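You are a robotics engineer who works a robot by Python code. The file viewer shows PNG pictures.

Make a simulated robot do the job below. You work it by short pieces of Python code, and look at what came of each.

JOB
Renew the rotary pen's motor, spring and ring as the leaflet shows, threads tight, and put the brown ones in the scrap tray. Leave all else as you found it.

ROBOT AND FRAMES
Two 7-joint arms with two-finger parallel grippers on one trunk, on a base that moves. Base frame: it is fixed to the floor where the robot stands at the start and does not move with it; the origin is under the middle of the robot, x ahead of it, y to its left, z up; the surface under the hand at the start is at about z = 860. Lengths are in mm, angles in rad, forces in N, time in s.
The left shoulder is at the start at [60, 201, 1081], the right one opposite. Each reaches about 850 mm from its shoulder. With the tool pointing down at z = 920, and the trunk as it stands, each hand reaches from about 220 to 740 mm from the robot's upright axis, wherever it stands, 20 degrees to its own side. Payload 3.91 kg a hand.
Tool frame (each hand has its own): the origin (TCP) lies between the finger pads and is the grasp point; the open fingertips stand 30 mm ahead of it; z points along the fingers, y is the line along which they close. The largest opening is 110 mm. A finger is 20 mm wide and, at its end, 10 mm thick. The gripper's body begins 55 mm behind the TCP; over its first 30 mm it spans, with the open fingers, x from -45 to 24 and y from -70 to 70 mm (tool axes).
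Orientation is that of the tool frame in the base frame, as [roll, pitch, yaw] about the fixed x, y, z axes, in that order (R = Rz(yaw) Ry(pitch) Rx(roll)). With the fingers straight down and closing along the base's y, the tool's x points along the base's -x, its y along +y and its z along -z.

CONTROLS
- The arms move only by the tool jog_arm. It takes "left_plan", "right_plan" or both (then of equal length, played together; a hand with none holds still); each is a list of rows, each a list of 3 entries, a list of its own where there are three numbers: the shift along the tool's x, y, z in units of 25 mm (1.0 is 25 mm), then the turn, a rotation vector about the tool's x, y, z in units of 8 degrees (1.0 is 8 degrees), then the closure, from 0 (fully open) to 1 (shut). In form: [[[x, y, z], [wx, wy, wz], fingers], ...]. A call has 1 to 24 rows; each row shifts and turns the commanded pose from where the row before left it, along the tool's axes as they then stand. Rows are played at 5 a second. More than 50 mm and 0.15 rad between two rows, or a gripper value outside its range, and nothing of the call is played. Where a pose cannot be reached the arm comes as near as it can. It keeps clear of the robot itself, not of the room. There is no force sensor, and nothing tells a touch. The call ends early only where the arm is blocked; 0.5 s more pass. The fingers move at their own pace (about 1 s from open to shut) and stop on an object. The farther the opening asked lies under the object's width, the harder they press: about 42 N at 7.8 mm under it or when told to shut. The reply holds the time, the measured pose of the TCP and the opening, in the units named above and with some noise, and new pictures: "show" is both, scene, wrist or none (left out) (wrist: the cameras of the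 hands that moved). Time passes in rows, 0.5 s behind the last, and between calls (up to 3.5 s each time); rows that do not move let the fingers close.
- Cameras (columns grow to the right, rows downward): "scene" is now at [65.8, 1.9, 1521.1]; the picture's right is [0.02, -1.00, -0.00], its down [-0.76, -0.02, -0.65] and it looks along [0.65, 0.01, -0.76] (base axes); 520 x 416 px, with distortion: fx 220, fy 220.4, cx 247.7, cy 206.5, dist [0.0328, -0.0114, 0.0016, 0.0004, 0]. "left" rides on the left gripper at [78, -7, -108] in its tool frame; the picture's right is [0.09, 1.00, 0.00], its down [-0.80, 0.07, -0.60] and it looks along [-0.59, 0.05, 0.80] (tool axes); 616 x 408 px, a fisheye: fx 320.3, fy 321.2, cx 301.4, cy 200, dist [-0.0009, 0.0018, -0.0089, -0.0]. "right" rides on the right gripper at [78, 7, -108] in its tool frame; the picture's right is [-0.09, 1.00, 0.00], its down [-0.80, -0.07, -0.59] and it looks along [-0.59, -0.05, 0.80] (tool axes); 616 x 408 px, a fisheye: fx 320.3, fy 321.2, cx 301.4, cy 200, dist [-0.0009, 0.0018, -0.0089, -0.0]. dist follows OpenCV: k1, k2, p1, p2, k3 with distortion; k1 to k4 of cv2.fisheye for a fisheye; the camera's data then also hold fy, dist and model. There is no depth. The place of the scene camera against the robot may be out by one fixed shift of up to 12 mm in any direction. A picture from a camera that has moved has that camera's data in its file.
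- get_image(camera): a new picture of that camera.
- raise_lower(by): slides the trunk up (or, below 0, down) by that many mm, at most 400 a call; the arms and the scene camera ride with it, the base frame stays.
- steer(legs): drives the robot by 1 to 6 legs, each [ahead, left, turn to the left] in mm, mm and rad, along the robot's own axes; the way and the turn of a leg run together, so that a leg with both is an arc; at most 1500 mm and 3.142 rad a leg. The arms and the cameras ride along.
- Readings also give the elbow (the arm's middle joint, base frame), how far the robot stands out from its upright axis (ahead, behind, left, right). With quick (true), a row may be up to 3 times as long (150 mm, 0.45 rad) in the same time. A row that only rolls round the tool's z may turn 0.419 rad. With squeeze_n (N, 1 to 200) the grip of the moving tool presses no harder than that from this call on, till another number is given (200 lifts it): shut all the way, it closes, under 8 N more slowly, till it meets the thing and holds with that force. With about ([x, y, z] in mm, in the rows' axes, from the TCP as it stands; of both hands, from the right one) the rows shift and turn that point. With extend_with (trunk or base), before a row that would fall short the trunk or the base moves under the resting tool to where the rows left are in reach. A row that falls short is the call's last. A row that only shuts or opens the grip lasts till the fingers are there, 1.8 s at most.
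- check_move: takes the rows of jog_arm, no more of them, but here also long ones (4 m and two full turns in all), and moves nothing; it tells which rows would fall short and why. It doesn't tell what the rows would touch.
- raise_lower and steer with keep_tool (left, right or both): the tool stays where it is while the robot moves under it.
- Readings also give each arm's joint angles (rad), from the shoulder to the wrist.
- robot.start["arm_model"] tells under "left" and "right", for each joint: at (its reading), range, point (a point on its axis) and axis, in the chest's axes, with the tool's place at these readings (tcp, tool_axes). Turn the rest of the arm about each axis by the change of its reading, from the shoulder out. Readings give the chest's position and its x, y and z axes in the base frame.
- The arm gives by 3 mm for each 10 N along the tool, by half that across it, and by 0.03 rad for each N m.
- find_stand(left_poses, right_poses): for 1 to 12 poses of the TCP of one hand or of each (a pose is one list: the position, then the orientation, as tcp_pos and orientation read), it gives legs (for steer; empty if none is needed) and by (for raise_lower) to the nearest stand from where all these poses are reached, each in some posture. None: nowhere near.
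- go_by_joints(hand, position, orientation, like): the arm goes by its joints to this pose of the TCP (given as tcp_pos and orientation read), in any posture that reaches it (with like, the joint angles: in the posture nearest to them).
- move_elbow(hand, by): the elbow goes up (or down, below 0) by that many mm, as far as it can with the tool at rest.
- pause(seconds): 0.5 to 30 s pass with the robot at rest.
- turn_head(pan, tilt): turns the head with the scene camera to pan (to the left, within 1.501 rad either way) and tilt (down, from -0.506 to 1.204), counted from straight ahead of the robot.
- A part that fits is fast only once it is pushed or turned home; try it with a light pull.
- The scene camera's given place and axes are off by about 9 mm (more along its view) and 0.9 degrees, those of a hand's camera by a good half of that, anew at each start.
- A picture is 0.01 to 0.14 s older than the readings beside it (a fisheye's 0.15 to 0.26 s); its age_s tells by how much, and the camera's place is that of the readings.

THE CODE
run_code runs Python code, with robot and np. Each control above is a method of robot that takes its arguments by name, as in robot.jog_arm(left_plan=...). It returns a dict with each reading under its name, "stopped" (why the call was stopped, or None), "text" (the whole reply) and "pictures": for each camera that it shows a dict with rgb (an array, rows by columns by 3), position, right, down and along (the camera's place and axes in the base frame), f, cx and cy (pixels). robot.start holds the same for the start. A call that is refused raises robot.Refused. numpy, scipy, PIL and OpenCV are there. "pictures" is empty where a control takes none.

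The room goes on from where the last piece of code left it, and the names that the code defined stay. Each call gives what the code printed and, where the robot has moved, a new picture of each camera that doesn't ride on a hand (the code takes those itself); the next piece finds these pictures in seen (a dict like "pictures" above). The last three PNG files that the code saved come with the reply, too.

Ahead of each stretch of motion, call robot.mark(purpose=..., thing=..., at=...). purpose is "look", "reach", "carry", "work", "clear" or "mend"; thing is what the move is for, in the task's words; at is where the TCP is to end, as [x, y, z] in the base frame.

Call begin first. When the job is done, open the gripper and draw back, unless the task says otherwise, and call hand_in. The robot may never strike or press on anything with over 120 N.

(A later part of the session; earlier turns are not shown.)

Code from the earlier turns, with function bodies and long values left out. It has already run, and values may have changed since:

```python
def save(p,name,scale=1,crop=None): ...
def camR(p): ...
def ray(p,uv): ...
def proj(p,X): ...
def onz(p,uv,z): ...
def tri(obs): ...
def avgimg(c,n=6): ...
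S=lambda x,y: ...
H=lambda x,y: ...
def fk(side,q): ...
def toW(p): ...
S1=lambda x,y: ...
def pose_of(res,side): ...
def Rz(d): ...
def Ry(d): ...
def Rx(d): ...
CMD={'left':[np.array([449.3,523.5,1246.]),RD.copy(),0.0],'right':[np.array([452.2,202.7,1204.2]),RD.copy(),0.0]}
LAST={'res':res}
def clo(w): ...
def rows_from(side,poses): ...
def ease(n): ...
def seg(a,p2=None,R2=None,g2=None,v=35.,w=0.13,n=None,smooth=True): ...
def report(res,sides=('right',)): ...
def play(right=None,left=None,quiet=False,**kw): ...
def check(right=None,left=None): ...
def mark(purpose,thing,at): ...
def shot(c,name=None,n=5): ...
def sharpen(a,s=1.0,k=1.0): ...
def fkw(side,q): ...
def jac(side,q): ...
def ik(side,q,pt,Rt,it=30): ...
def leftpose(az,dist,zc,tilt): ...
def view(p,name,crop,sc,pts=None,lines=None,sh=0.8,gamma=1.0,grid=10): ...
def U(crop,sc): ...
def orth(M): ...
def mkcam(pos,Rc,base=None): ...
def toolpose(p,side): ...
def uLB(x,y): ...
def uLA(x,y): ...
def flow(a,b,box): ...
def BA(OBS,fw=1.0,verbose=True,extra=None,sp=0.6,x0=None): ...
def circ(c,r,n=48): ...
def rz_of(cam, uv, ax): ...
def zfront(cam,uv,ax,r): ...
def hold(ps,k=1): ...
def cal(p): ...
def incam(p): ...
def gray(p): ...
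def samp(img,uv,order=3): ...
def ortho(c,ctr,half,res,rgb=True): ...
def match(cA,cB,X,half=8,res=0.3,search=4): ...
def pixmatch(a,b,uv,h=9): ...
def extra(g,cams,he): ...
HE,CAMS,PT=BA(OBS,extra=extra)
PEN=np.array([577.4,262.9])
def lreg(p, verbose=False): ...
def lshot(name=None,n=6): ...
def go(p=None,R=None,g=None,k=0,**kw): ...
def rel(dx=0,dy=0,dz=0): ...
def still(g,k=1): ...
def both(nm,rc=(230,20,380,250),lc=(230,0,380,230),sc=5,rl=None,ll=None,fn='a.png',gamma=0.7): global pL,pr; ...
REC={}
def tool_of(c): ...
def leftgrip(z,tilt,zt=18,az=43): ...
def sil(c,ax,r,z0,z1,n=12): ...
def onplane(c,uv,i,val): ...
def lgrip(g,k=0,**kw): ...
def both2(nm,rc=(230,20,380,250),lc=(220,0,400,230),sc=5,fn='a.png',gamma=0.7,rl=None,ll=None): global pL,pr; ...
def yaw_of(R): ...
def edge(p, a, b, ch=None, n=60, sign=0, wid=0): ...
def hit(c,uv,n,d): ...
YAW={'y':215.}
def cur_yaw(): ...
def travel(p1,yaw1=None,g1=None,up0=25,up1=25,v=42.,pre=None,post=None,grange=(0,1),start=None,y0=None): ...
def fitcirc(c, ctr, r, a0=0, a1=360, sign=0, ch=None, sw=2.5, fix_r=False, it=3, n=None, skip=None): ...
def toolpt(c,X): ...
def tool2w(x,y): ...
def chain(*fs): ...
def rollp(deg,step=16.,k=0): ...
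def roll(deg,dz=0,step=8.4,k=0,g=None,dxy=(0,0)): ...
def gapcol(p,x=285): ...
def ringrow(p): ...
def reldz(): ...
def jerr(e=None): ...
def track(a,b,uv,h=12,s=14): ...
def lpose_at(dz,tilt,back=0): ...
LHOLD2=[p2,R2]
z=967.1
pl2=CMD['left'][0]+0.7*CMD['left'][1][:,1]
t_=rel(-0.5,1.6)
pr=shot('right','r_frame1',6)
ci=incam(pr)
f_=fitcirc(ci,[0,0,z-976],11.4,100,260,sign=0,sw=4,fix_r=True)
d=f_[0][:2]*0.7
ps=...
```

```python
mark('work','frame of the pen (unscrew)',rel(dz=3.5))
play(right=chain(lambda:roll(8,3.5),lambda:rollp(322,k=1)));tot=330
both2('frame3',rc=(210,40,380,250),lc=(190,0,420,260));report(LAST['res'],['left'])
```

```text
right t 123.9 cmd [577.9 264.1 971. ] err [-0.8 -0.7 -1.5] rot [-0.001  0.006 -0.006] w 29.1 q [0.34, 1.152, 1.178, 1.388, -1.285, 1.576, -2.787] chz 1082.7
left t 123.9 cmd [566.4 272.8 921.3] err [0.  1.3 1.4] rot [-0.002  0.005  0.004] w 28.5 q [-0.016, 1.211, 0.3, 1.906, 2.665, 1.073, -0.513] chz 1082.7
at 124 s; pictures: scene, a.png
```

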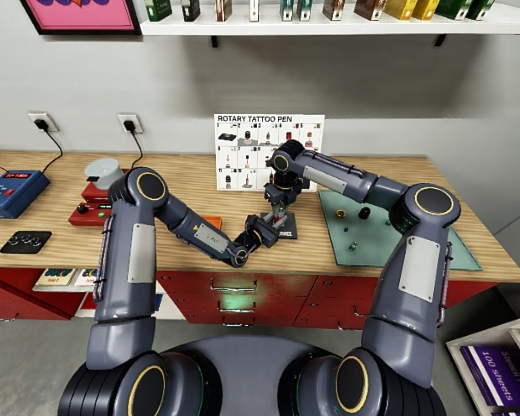

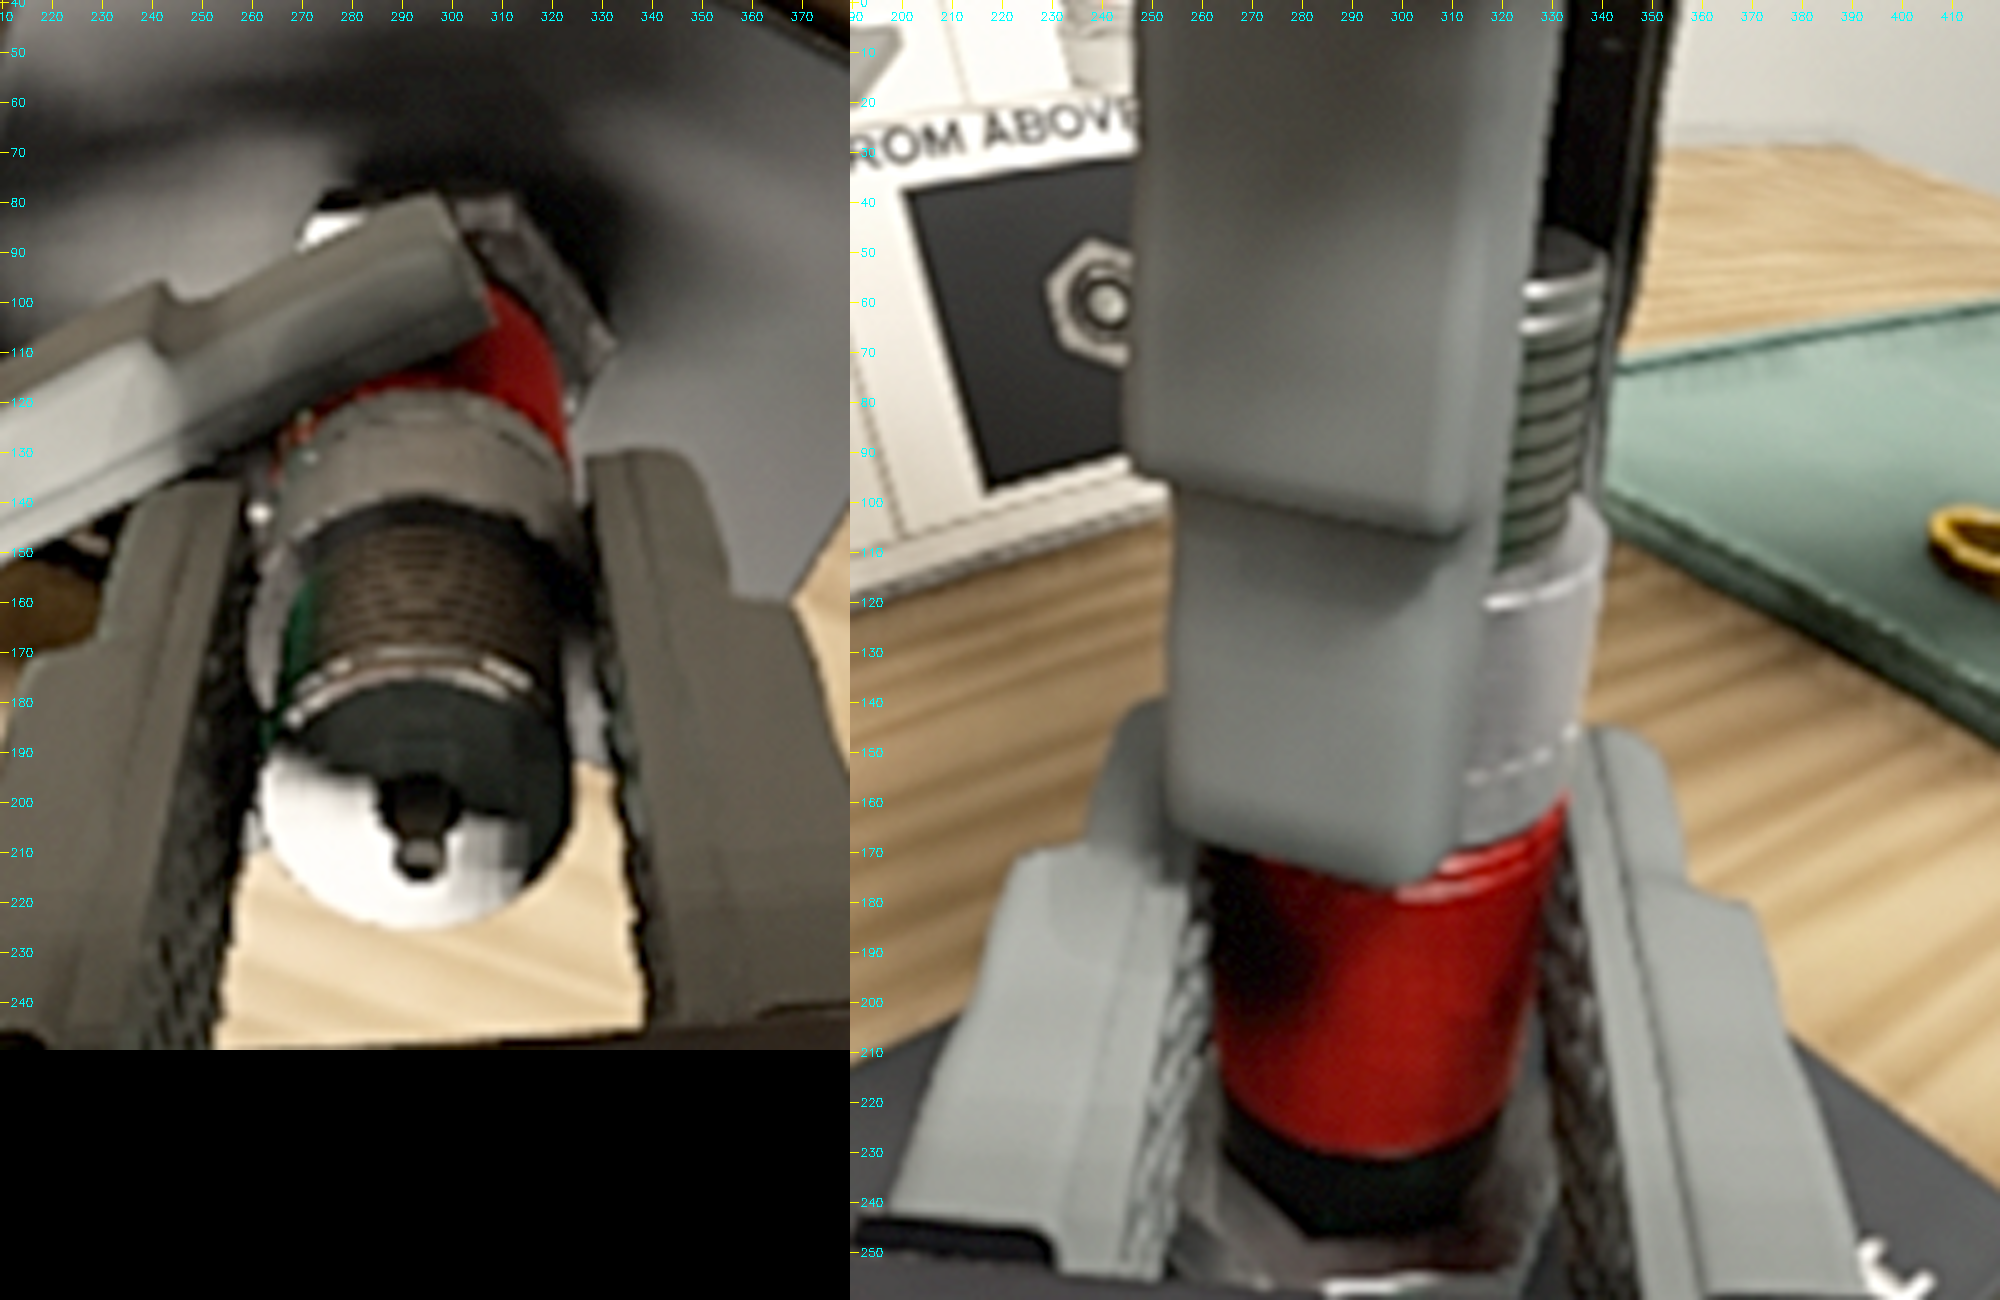

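```python
def restroke(thing,dz,w=40,deg=330,yaw0=-117):
    mark('reach',thing+' (new hold)',rel(dz=dz))
    back=yaw0-cur_yaw()
    play(right=chain(lambda:still(clo(w)),lambda:roll(-8,dz),lambda:rollp(back+8,step=23),lambda:still(1.0)),quiet=True)
restroke('frame of the pen',-2.6)
pr=shot('right','r_frame4',6);print(fitcirc(incam(pr),[0,0,-8.9],11.4,100,260,sign=0,sw=4,fix_r=True))
mark('work','frame of the pen (unscrew)',rel(dz=3.5))
play(right=chain(lambda:roll(8,3.5),lambda:rollp(322,k=1)));tot+=330
both2('frame5',rc=(210,40,380,250),lc=(190,0,420,260))
```

```text
(array([-1.076, -0.199, -8.9  ]), 11.4, 0.15)
right t 134.0 cmd [577.9 264.1 971.9] err [ 0.   0.  -0.2] rot [-0.     0.001 -0.007] w 29.1 q [0.347, 1.159, 1.196, 1.391, -1.299, 1.585, -2.782] chz 1080.9
at 134 s; pictures: scene, a.png
```

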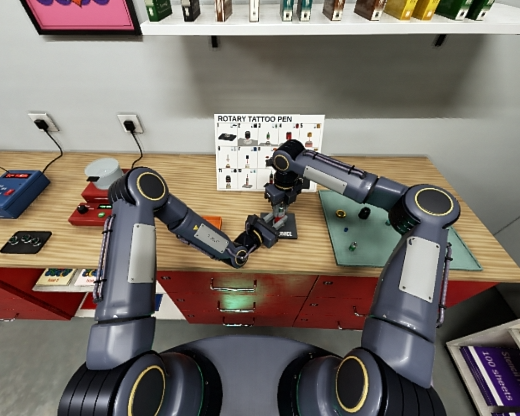

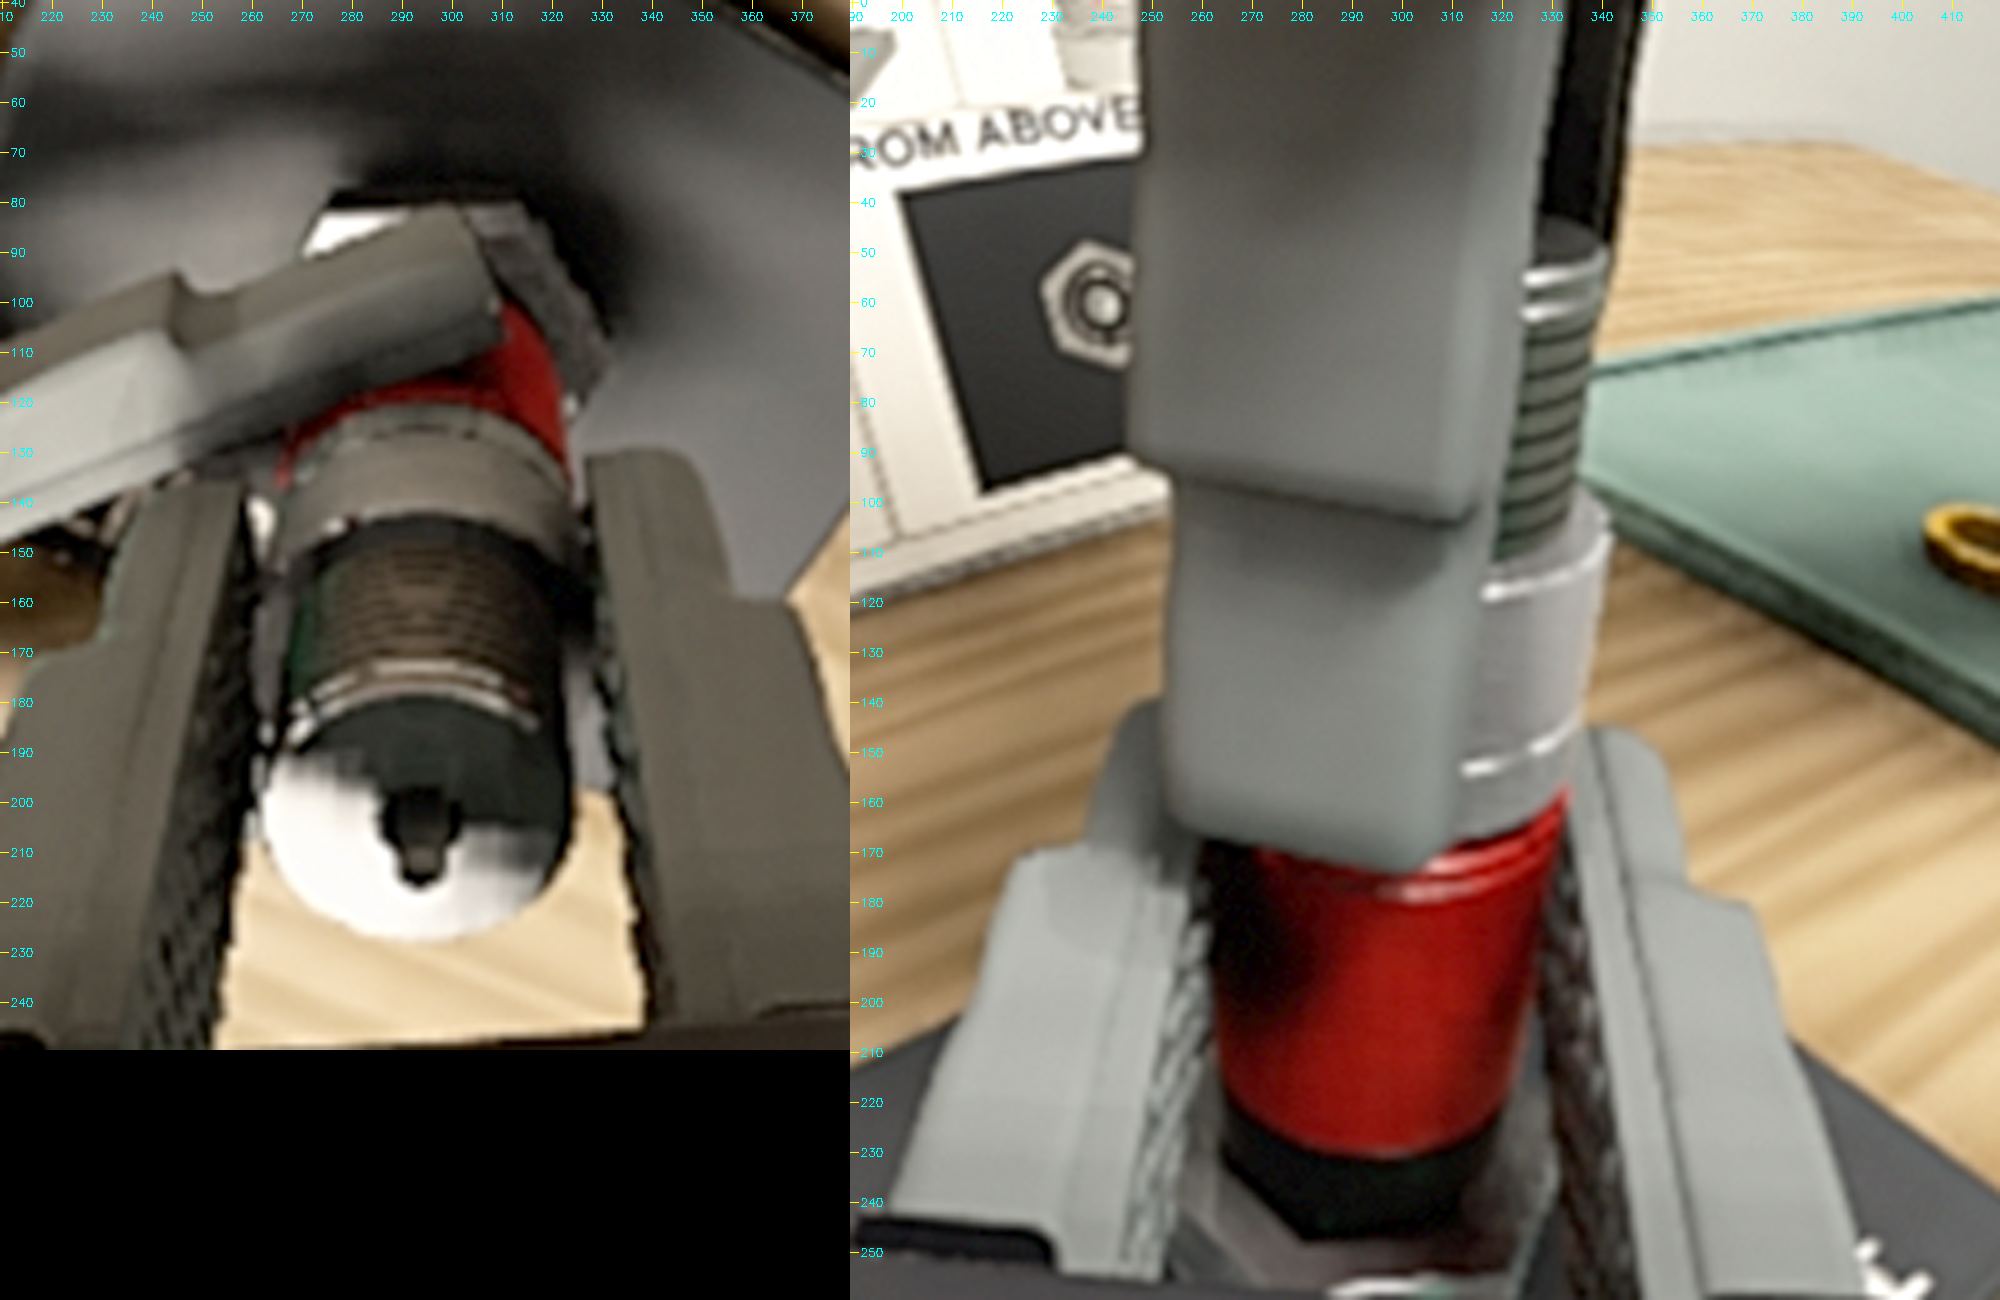

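```python
def restroke(thing,dz,w=40,yaw0=-117,dxy=(0,0)):
    mark('reach',thing+' (new hold)',rel(dz=dz))
    back=yaw0-cur_yaw();s_=8*np.sign(back)
    play(right=chain(lambda:still(clo(w)),lambda:roll(s_,dz,dxy=dxy),lambda:rollp(back-s_,step=23),lambda:still(1.0)),quiet=True)
restroke('frame of the pen',-2.6,dxy=(-0.2,-0.6))
pr=shot('right','r_frame6',6);print(fitcirc(incam(pr),[0,0,-8.9],11.4,100,260,sign=0,sw=4,fix_r=True))
mark('work','frame of the pen (unscrew)',rel(dz=3.8))
play(right=chain(lambda:roll(8,3.8),lambda:rollp(109,k=1)));tot+=117
both2('frame7',rc=(210,40,380,250),lc=(190,0,420,260))
```

```text
(array([ 0.717, -0.061, -8.9  ]), 11.4, 0.1)
right t 141.1 cmd [577.7 263.5 973.1] err [-0.6 -0.3 -1.7] rot [-0.006 -0.001 -0.002] w 29.1 q [0.187, 0.946, 0.791, 1.389, -0.977, 1.344, 0.817] chz 1080.5
at 141 s; pictures: scene, a.png
```

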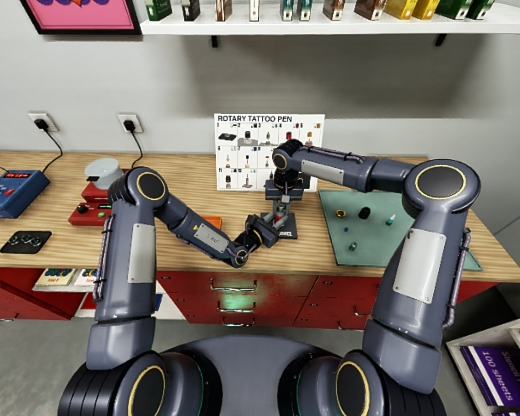

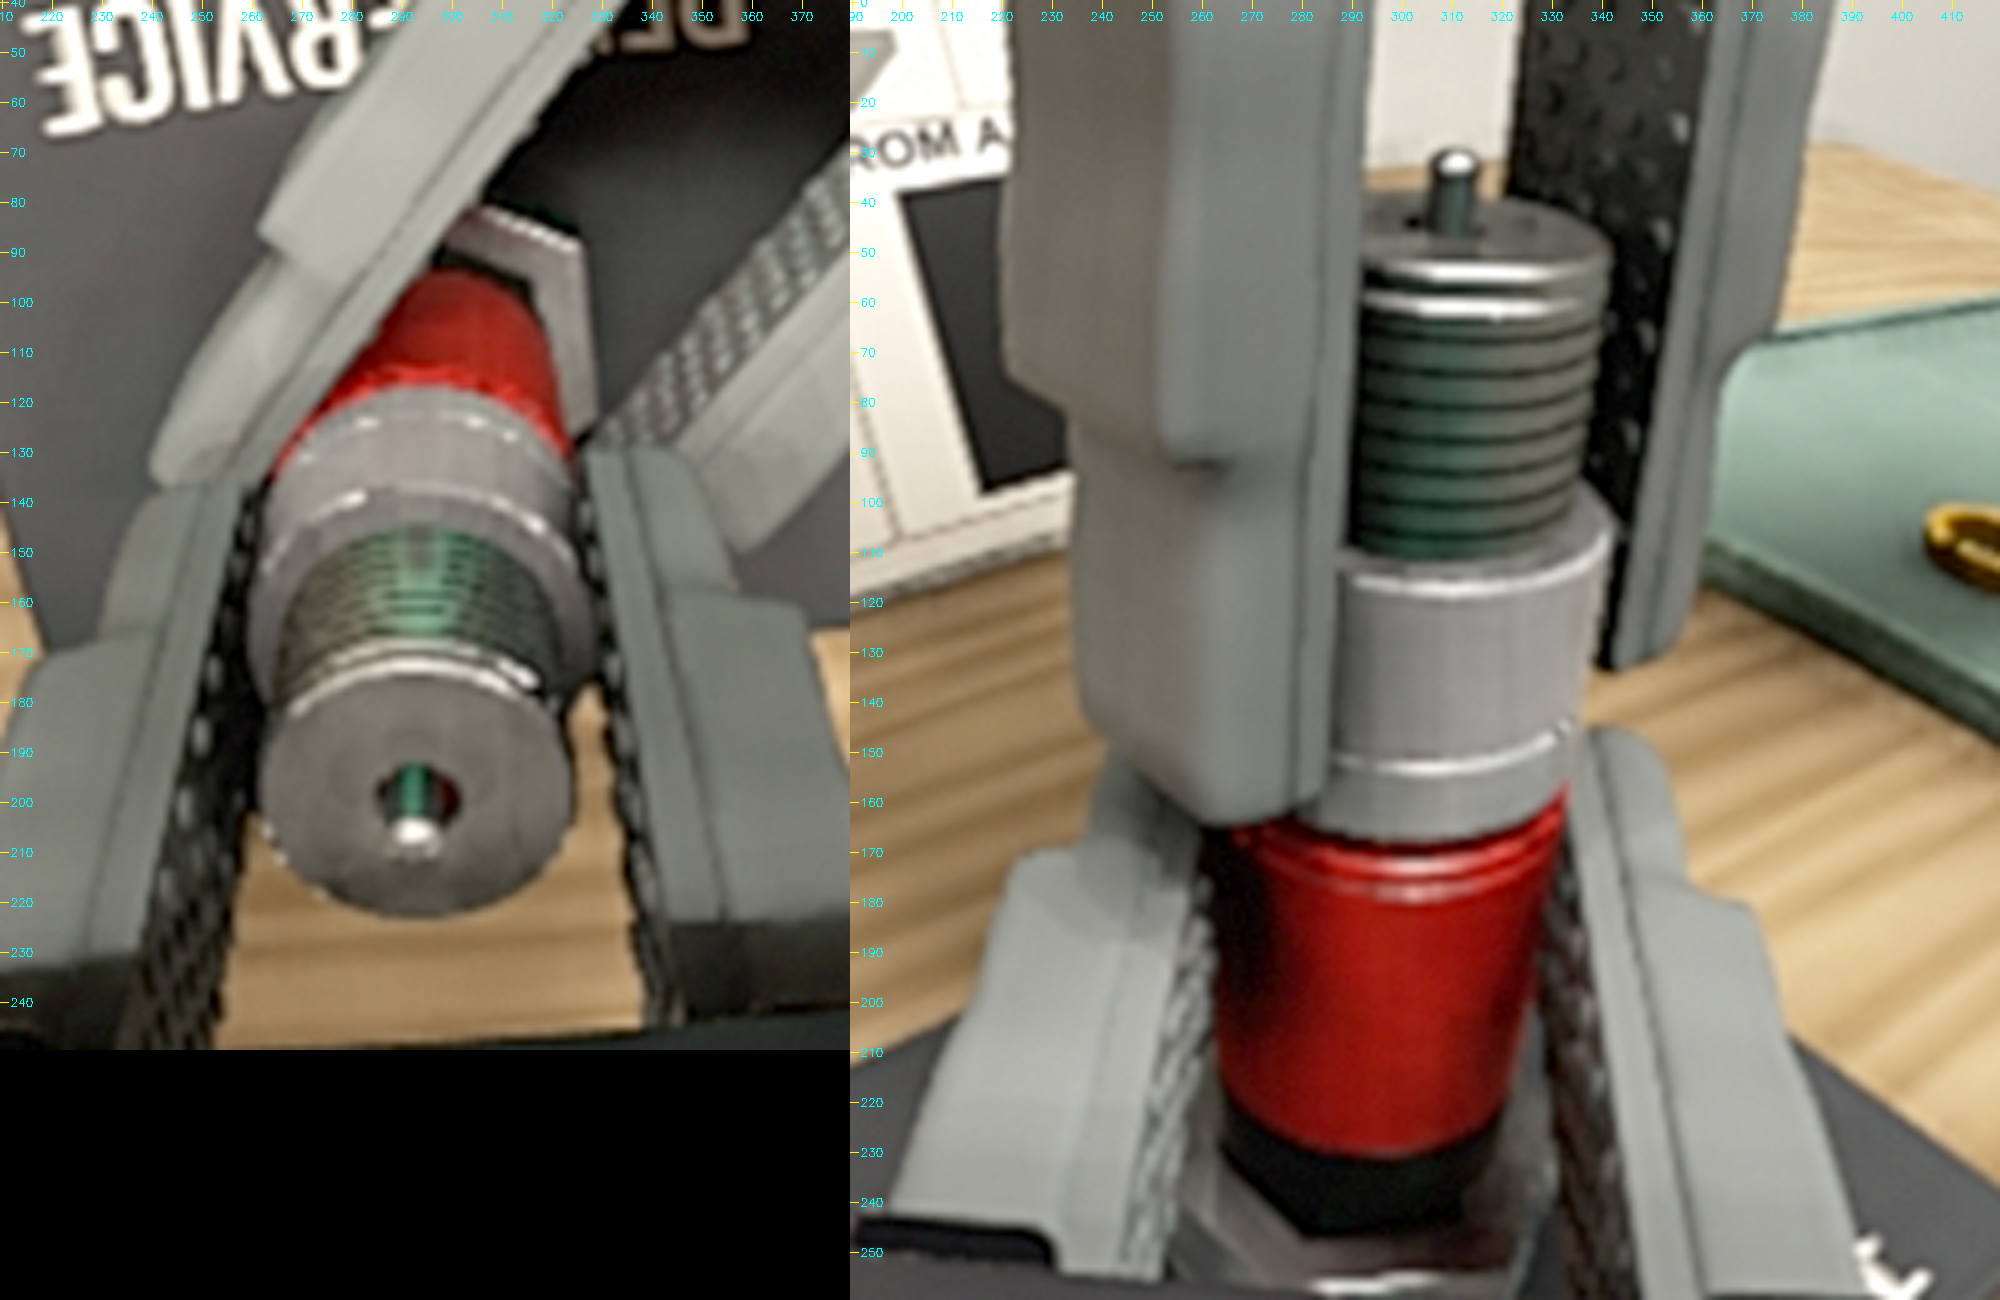

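```python
play(right=rollp(213,k=1));tot+=213
both2('frame8',rc=(210,40,380,250),lc=(190,0,420,260))
```

```text
right t 144.5 cmd [577.7 263.5 973.1] err [-0.7 -0.7 -1.9] rot [ 0.003  0.003 -0.006] w 29.1 q [0.351, 1.161, 1.203, 1.391, -1.299, 1.59, -2.786] chz 1080.9
at 145 s; pictures: scene, a.png
```

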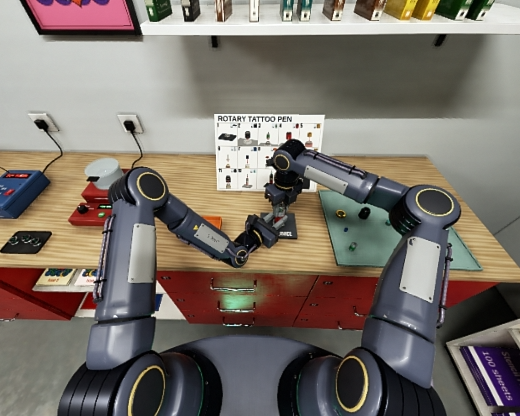

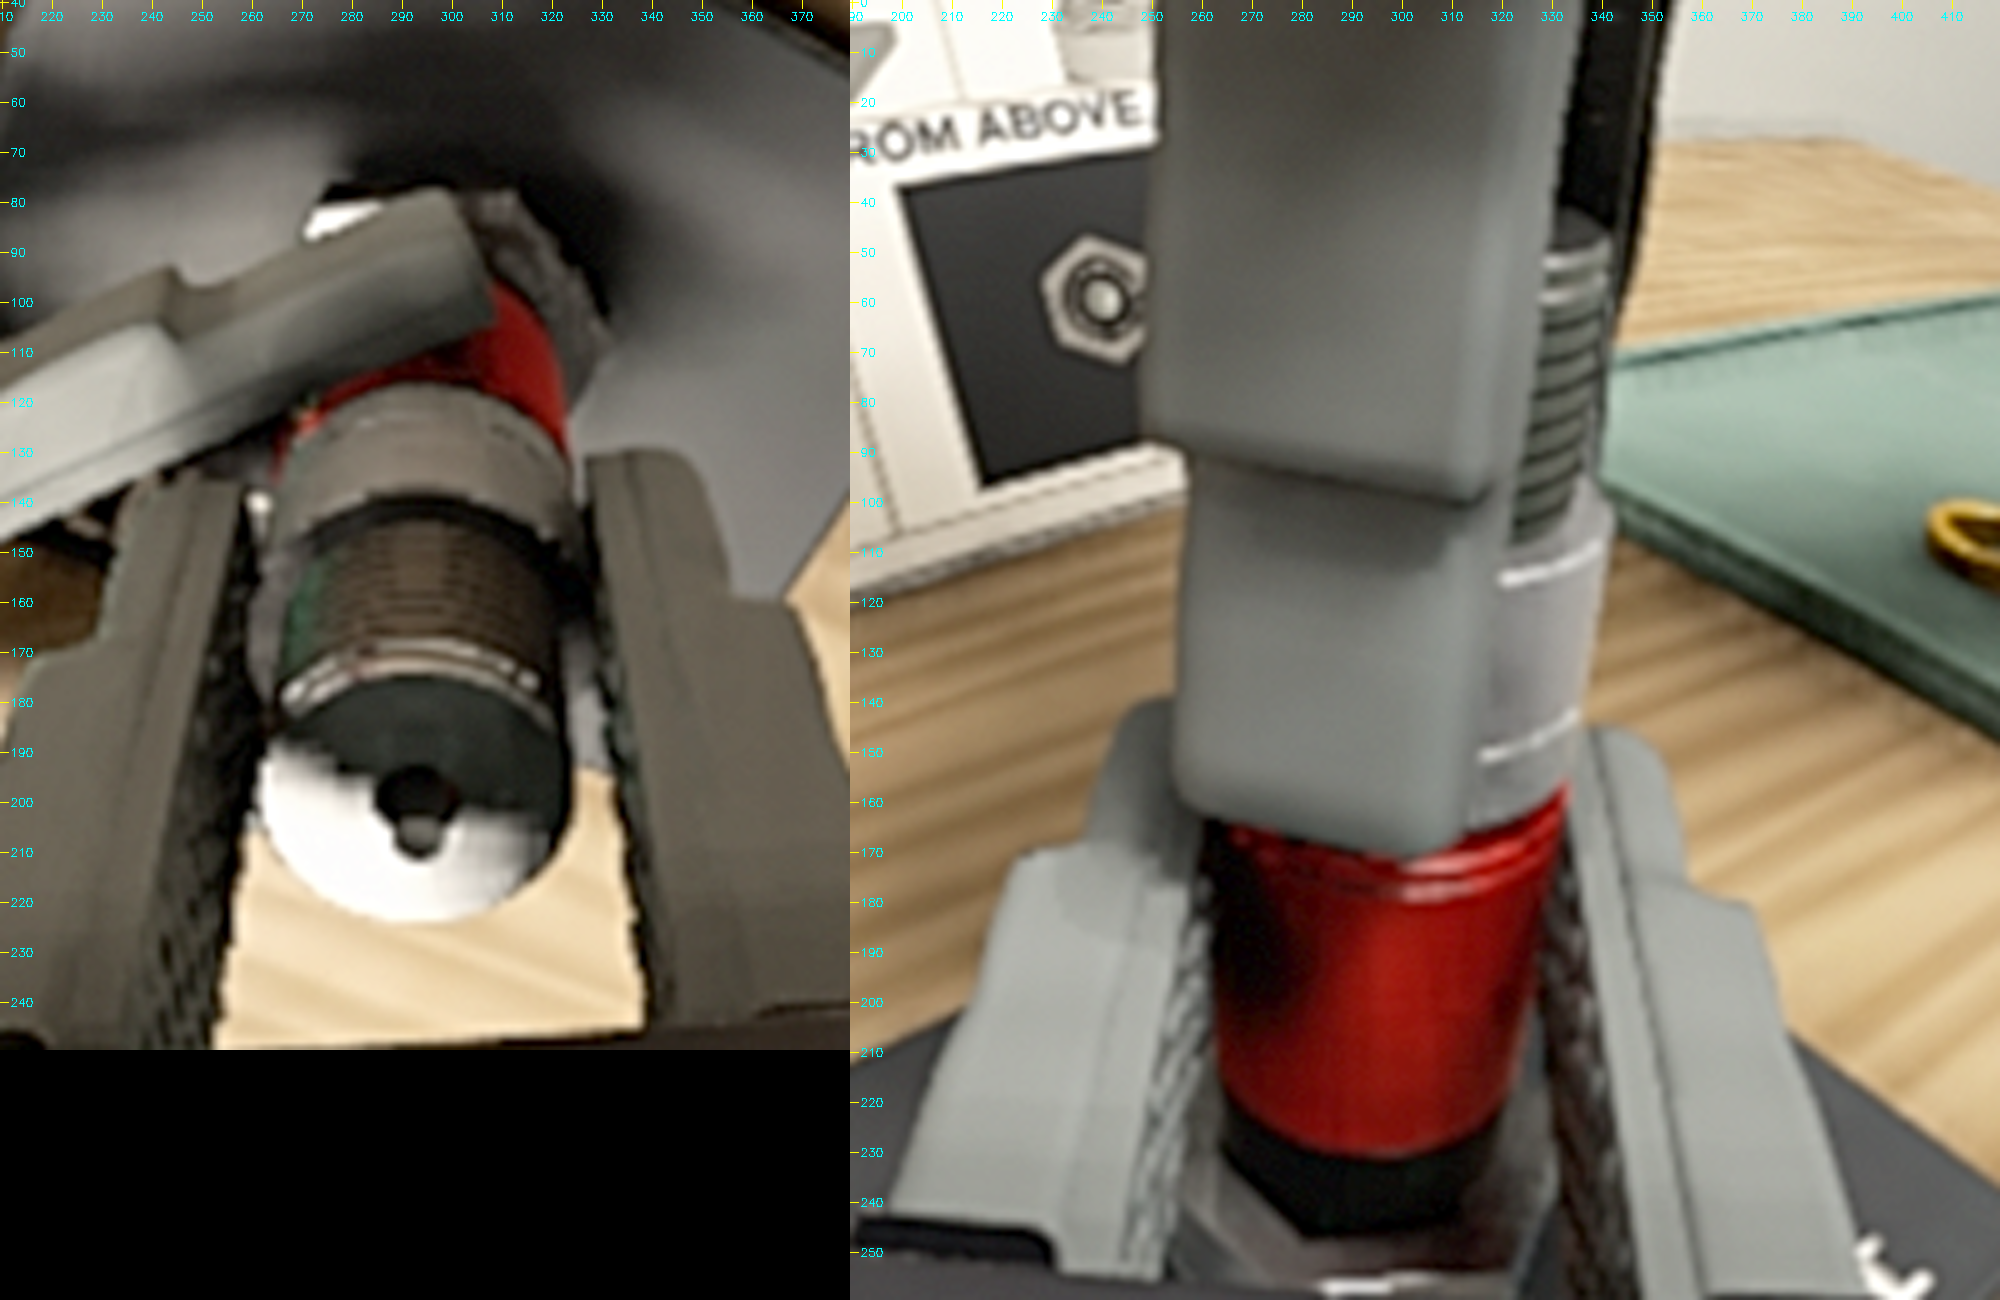

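```python
restroke('frame of the pen',-2.9,dxy=(0.1,0.3))
pr=shot('right','r_frame9',6);print(fitcirc(incam(pr),[0,0,-8.9],11.4,100,260,sign=0,sw=4,fix_r=True))
mark('work','frame of the pen (unscrew)',rel(dz=3.8))
play(right=chain(lambda:roll(8,3.8),lambda:rollp(124,k=1)));tot+=132
both2('frame10',rc=(210,40,380,250),lc=(190,0,420,260))
```

```text
(array([ 1.248, -0.001, -8.9  ]), 11.4, 0.11)
right t 151.9 cmd [577.8 263.8 974. ] err [-0.7 -0.8 -0.3] rot [ 0.003  0.003 -0.004] w 29.1 q [0.209, 0.96, 0.836, 1.388, -1.002, 1.367, 0.564] chz 1080.9
at 152 s; pictures: scene, a.png
```

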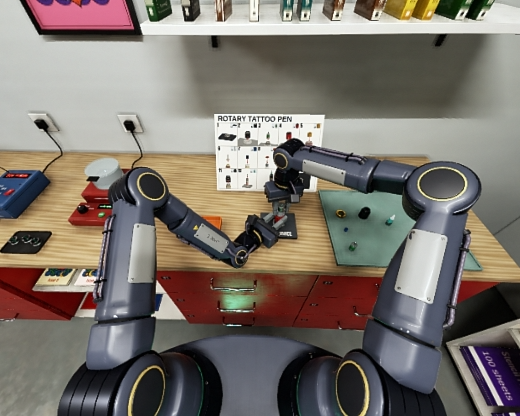

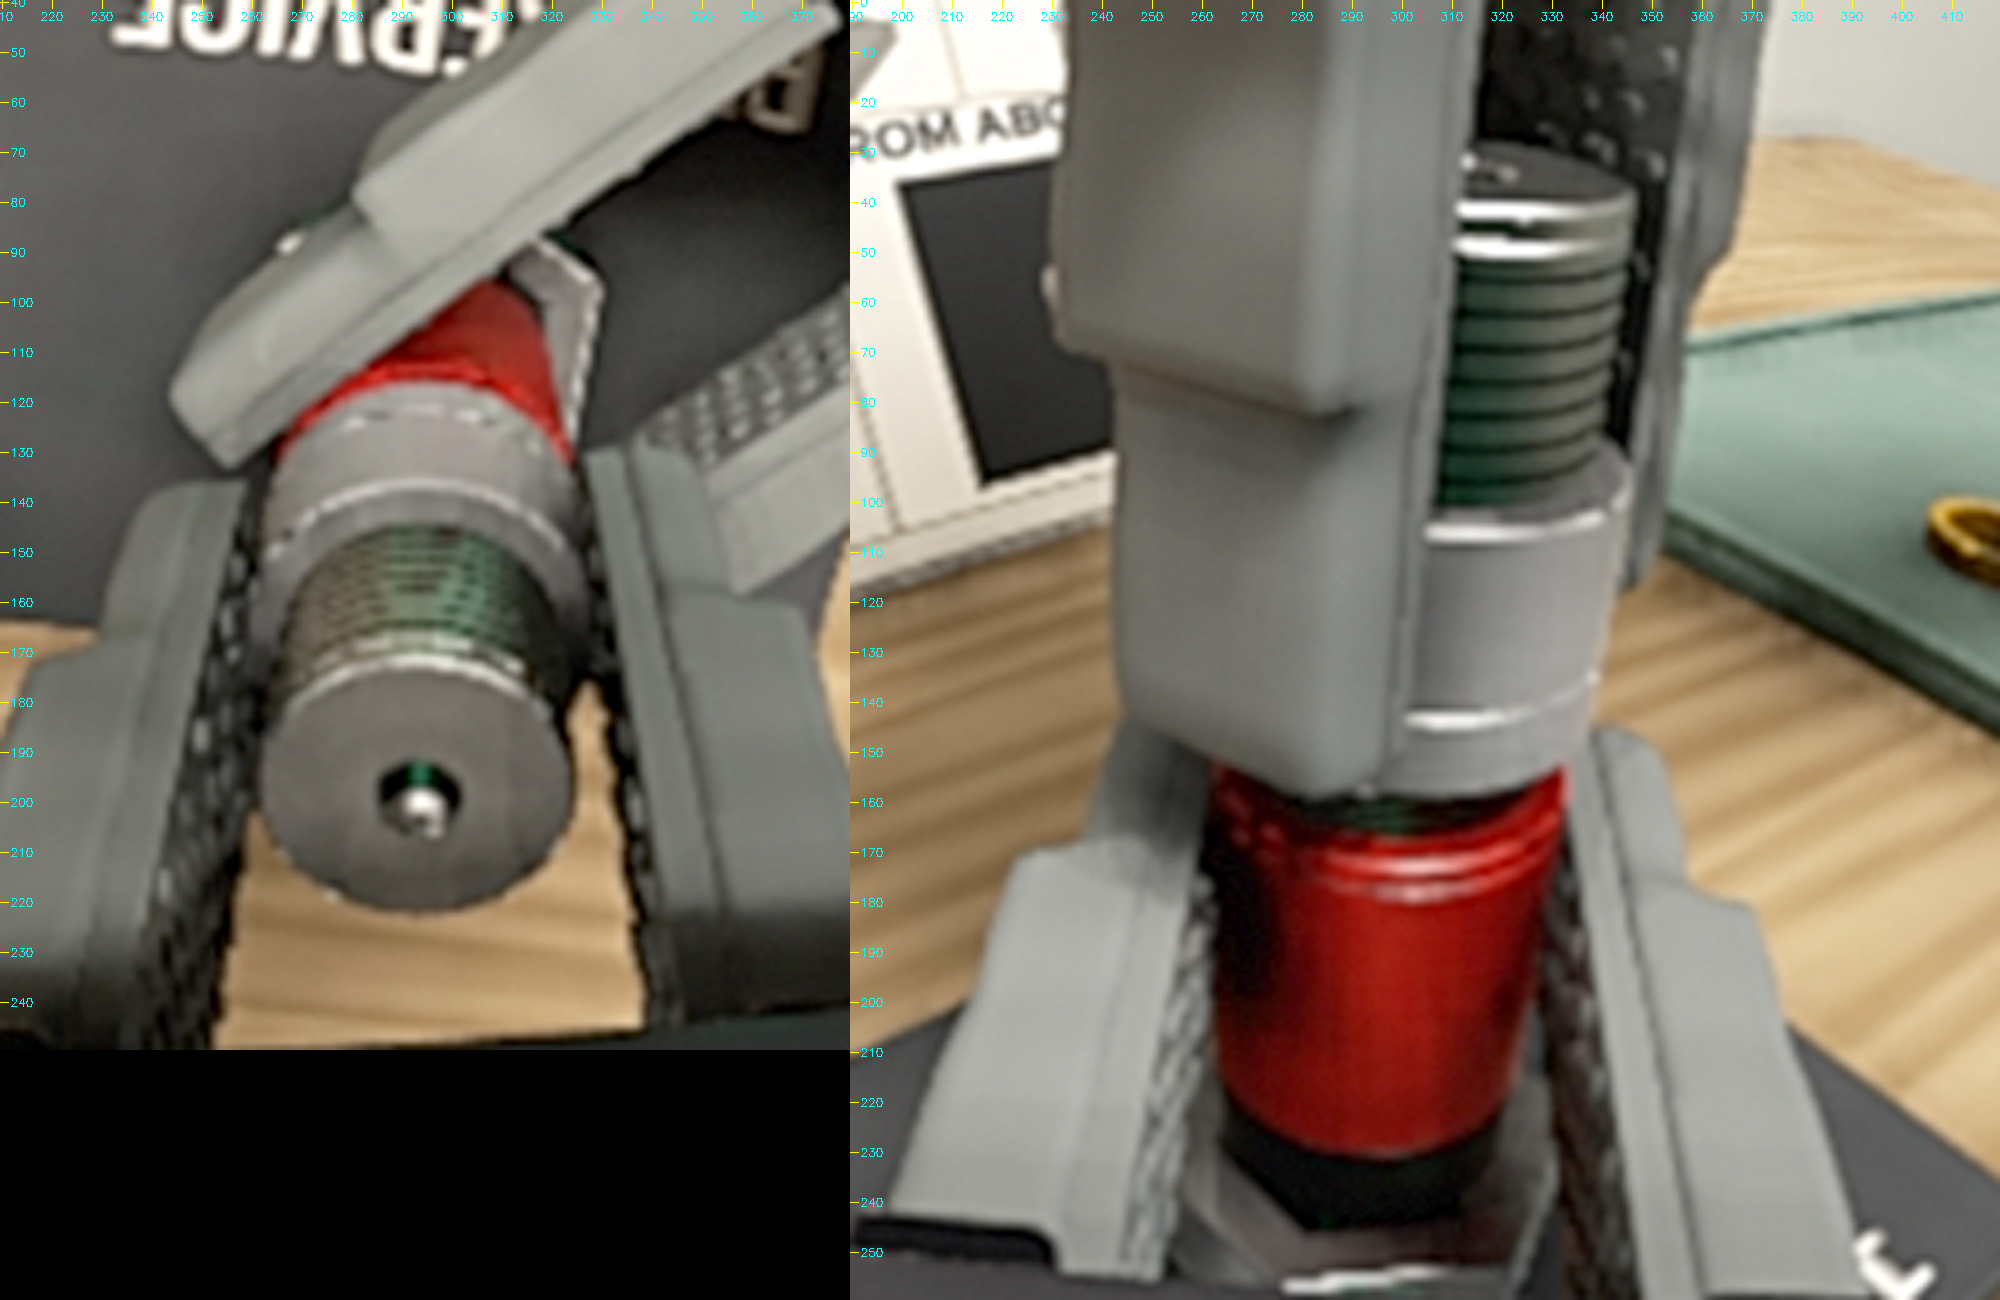

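```python
REC['frame']['turn']=(990,1122)
mark('carry','frame of the pen',rel(1.2,0.5,54))
play(right=hold(chain(lambda:seg(CMD['right'],rel(1.2,0.5,2),n=1),lambda:seg(CMD['right'],rel(dz=52),n=7)),1))
both2('frame_up',rc=(210,40,380,250),lc=(190,0,420,260))
```

```text
right t 154.0 cmd [ 579.   264.3 1028. ] err [ 0.7 -0.7  0.5] rot [ 0.002  0.006 -0.009] w 29.1 q [0.176, 0.902, 0.878, 1.311, -0.949, 1.482, 0.532] chz 1081.0
at 154 s; pictures: scene, a.png
```

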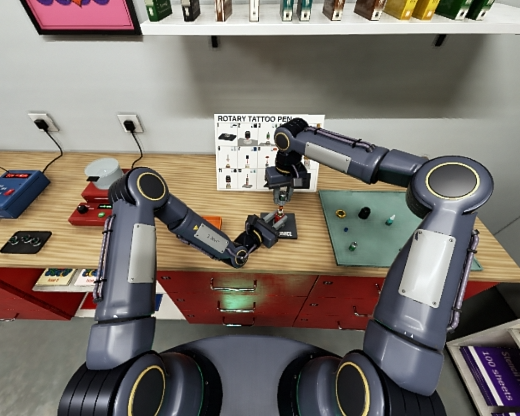

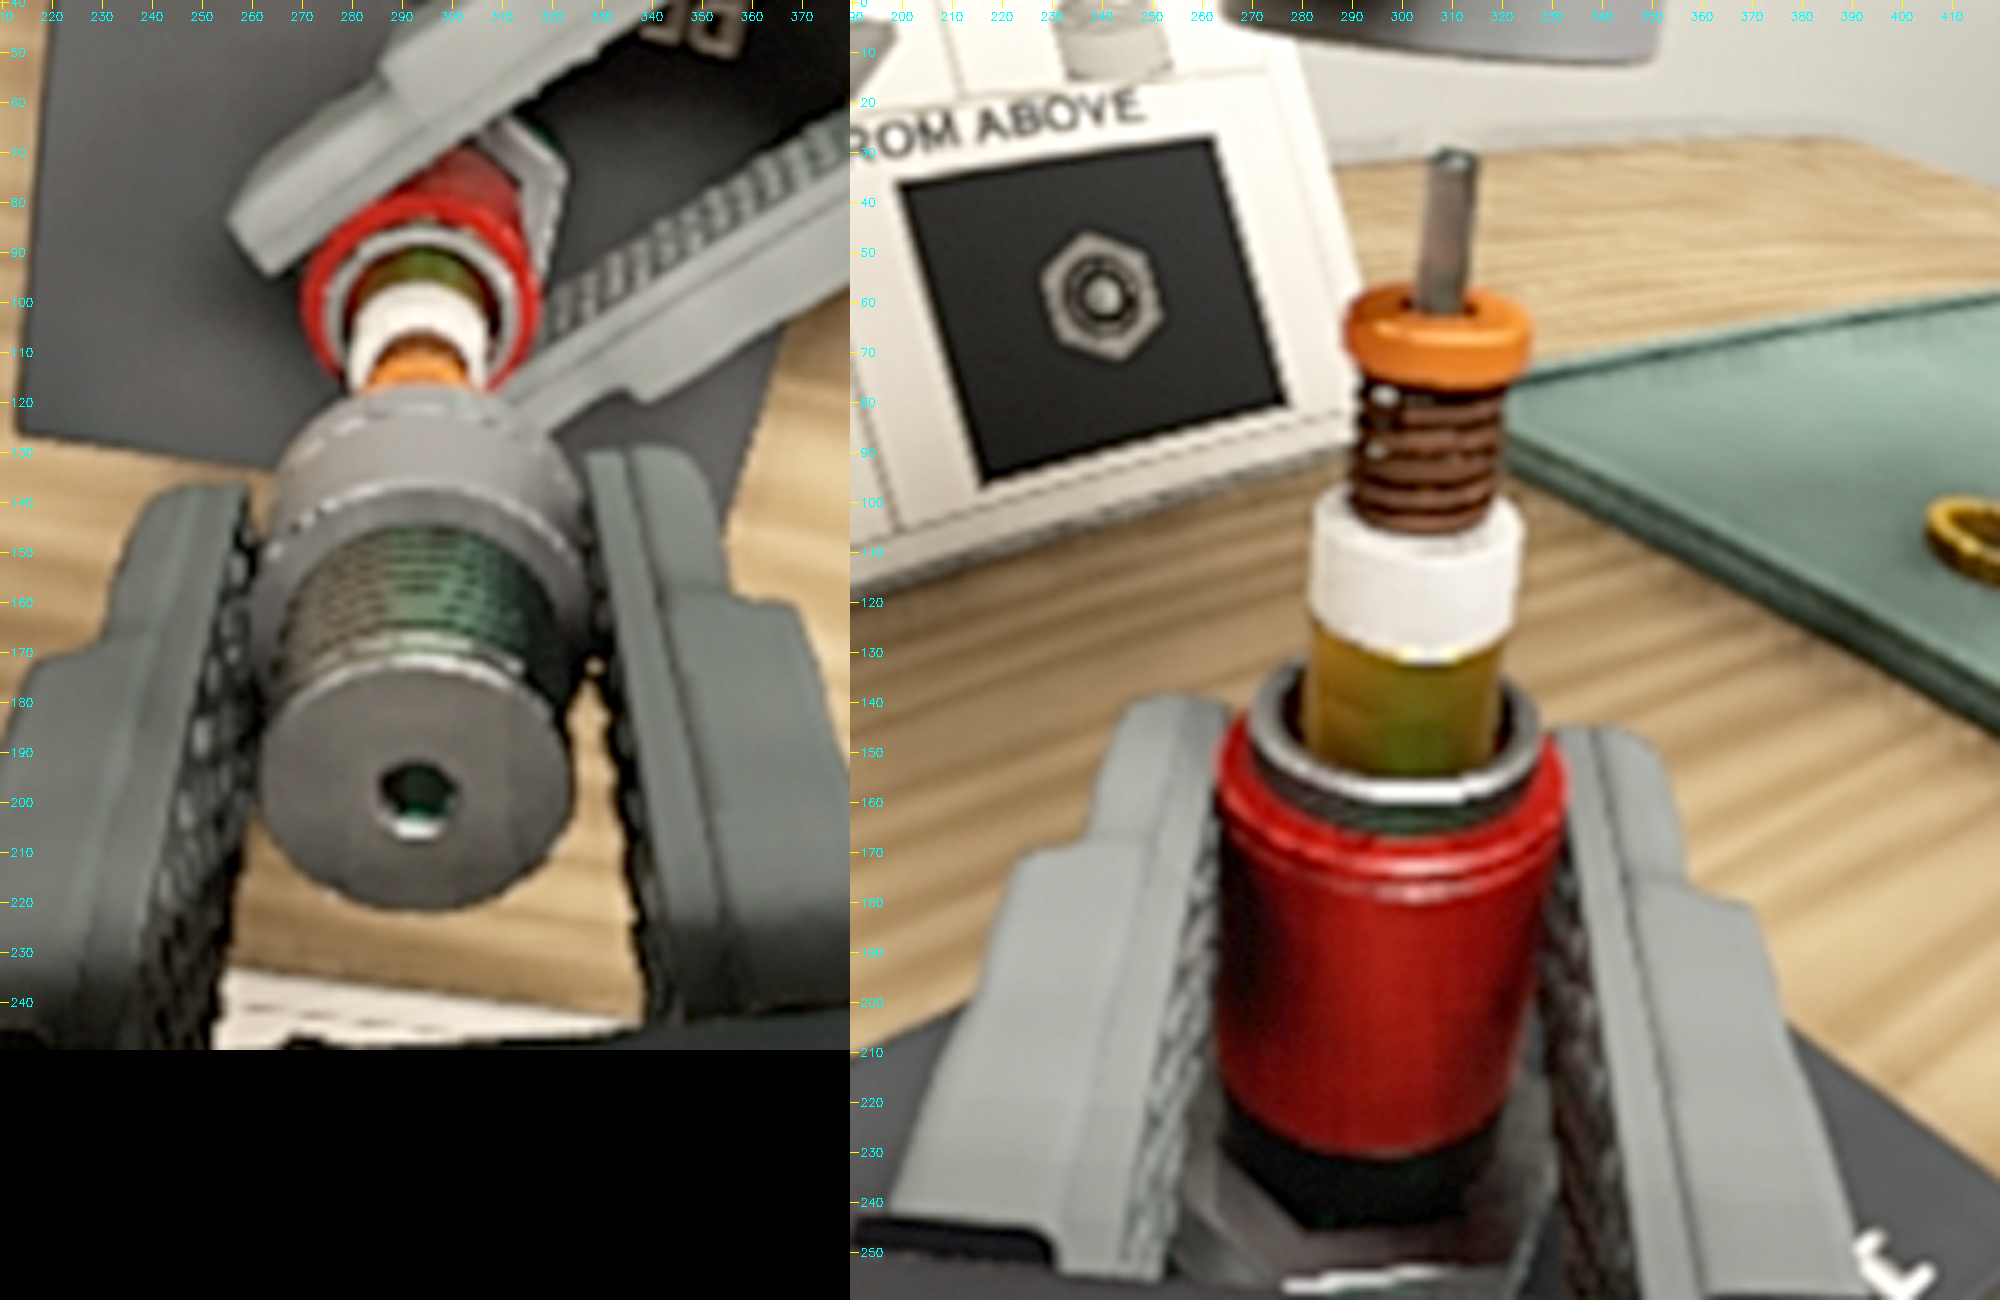

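```python
pL=shot('left','l_stack',12);c0=cal(pL)
def shifted(c,d,img=None):
    q=dict(c);q['position']=c['position']+np.array(d,float)
    if img is not None: q['rgb']=img['rgb']
    return q
def widths(c,ax,r,z,ch=None,sw=3.5,signs=(0,0),wid=1):
    out=[]
    for q,sg in zip(sil(c,ax,r,z,z,1),signs):
        q=q[0];u=np.array([1,0.09]);e=edge(c,q-sw*u,q+sw*u,ch=ch,sign=sg,wid=wid);out.append(rz_of(c,e,ax)[0])
    return round(abs(out[0]-out[1]),2),round((out[0]+out[1])/2,2)
print(c0['tool'][0]+18*c0['tool'][1][:,2])
for z_ in(903,908,927,930): print(z_,widths(c0,PEN,14.8,z_,ch=(1,-1,0)))
print('rod',widths(c0,PEN,1.7,978),widths(c0,PEN,1.7,982))
print('red bot',fitcirc(c0,[*PEN,898.2],14.8,-60,60,ch=(1,-1,0),sign=-1,sw=4,fix_r=True))
print('rod top',rz_of(c0,(310.5,31.3),PEN))
view(pL,'a.png',(262,20,345,180),8,gamma=0.7,grid=5)
```

```text
[578.521 262.632 919.947]
903 (30.21, -0.82)
908 (30.37, -0.71)
927 (28.73, -0.2)
930 (29.74, -0.68)
rod (3.53, -0.25) (3.48, -0.23)
red bot (array([578.998, 262.586, 898.2  ]), 14.8, 0.11)
rod top (-0.21257999644223702, 983.4030917915343)
at 154 s; pictures: a.png
```

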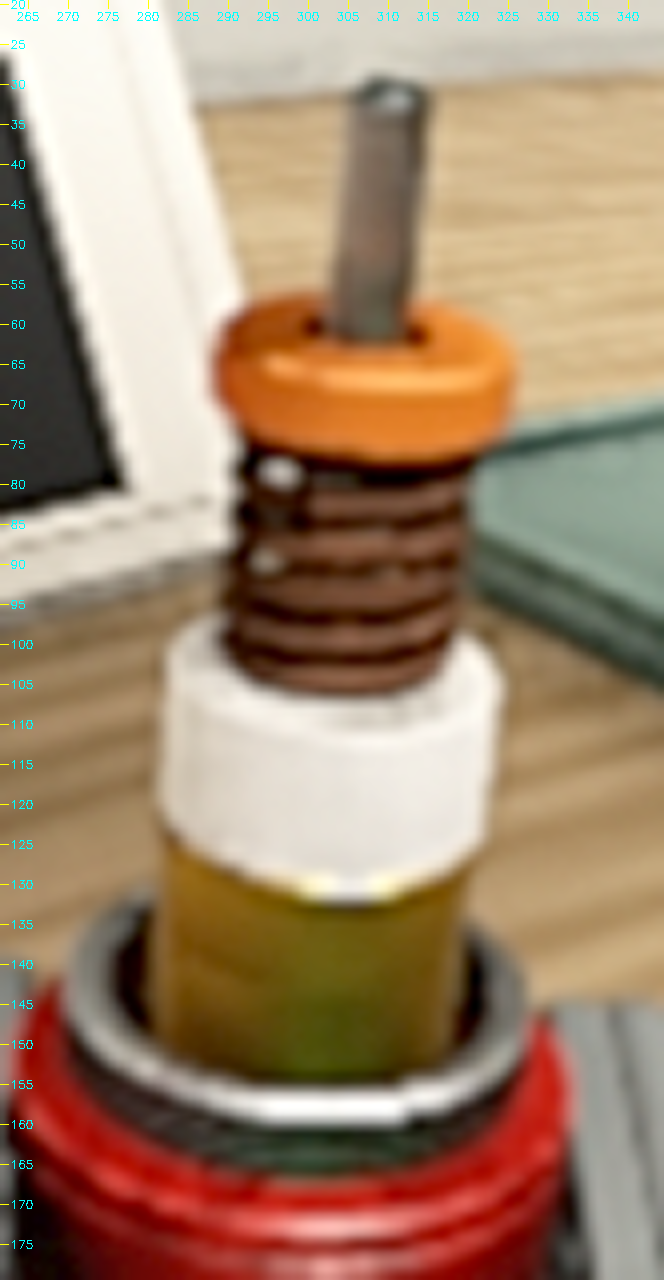

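```python
AX=np.array([578.6,262.7]);CH2=shifted(c0,[*(PEN-AX),0.2])
for nm,a,b in[('washer',(288.2,65.5),(326.2,68.5)),('spring',(290.3,84),(320.3,87)),('foot',(281.4,111),(323.6,115)),('cam',(280.8,138),(318.3,141.5)),('collar',(269.2,143),(327.3,147)),('whole',(299.6,60),(314.7,61.5))]:
    A=rz_of(CH2,a,PEN);B=rz_of(CH2,b,PEN);print(nm,'dia %.1f off %.1f z %.1f'%(B[0]-A[0],(A[0]+B[0])/2,(A[1]+B[1])/2))
for nm,a,r_ in[('washer bot',(308,77.5),6.3),('spring bot',(304.5,106.2),5.6),('foot top',(304,111),8.4),('foot bot',(303,132.5),8.4),('collar top',(300,159.5),12),('collar bot',(300,166.5),12),('red top',(300,172),14.8)]: print(nm,round(zfront(CH2,a,PEN,r_),1))
mark('carry','frame to the mat',[545,-62,902])
play(right=hold(travel([545,-62,925],20,up0=45,up1=90),1))
pr=shot('right','r_fput0',8);c=cal(pr)
view(pr,'a.png',(0,0,616,260),3,gamma=0.8,grid=20,pts=proj(c,[PT[k] for k in('h2','h3')]))
```

```text
washer dia 14.0 off 0.5 z 969.9
spring dia 11.4 off 0.5 z 962.3
foot dia 16.7 off 0.4 z 950.7
cam dia 15.6 off 0.1 z 938.2
collar dia 24.4 off -0.2 z 936.1
whole dia 5.5 off 0.3 z 972.1
washer bot 967.8
spring bot 956.0
foot top 955.4
foot bot 946.2
collar top 936.2
collar bot 932.8
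red top 932.2
right t 157.5 cmd [545. -62. 925.] err [-2.6 -0.1  0.4] rot [ 0.001  0.005 -0.007] w 29.1 q [0.923, 0.824, 0.888, 1.395, -1.018, 1.258, -0.195] chz 1079.5
at 158 s; pictures: scene, a.png
```

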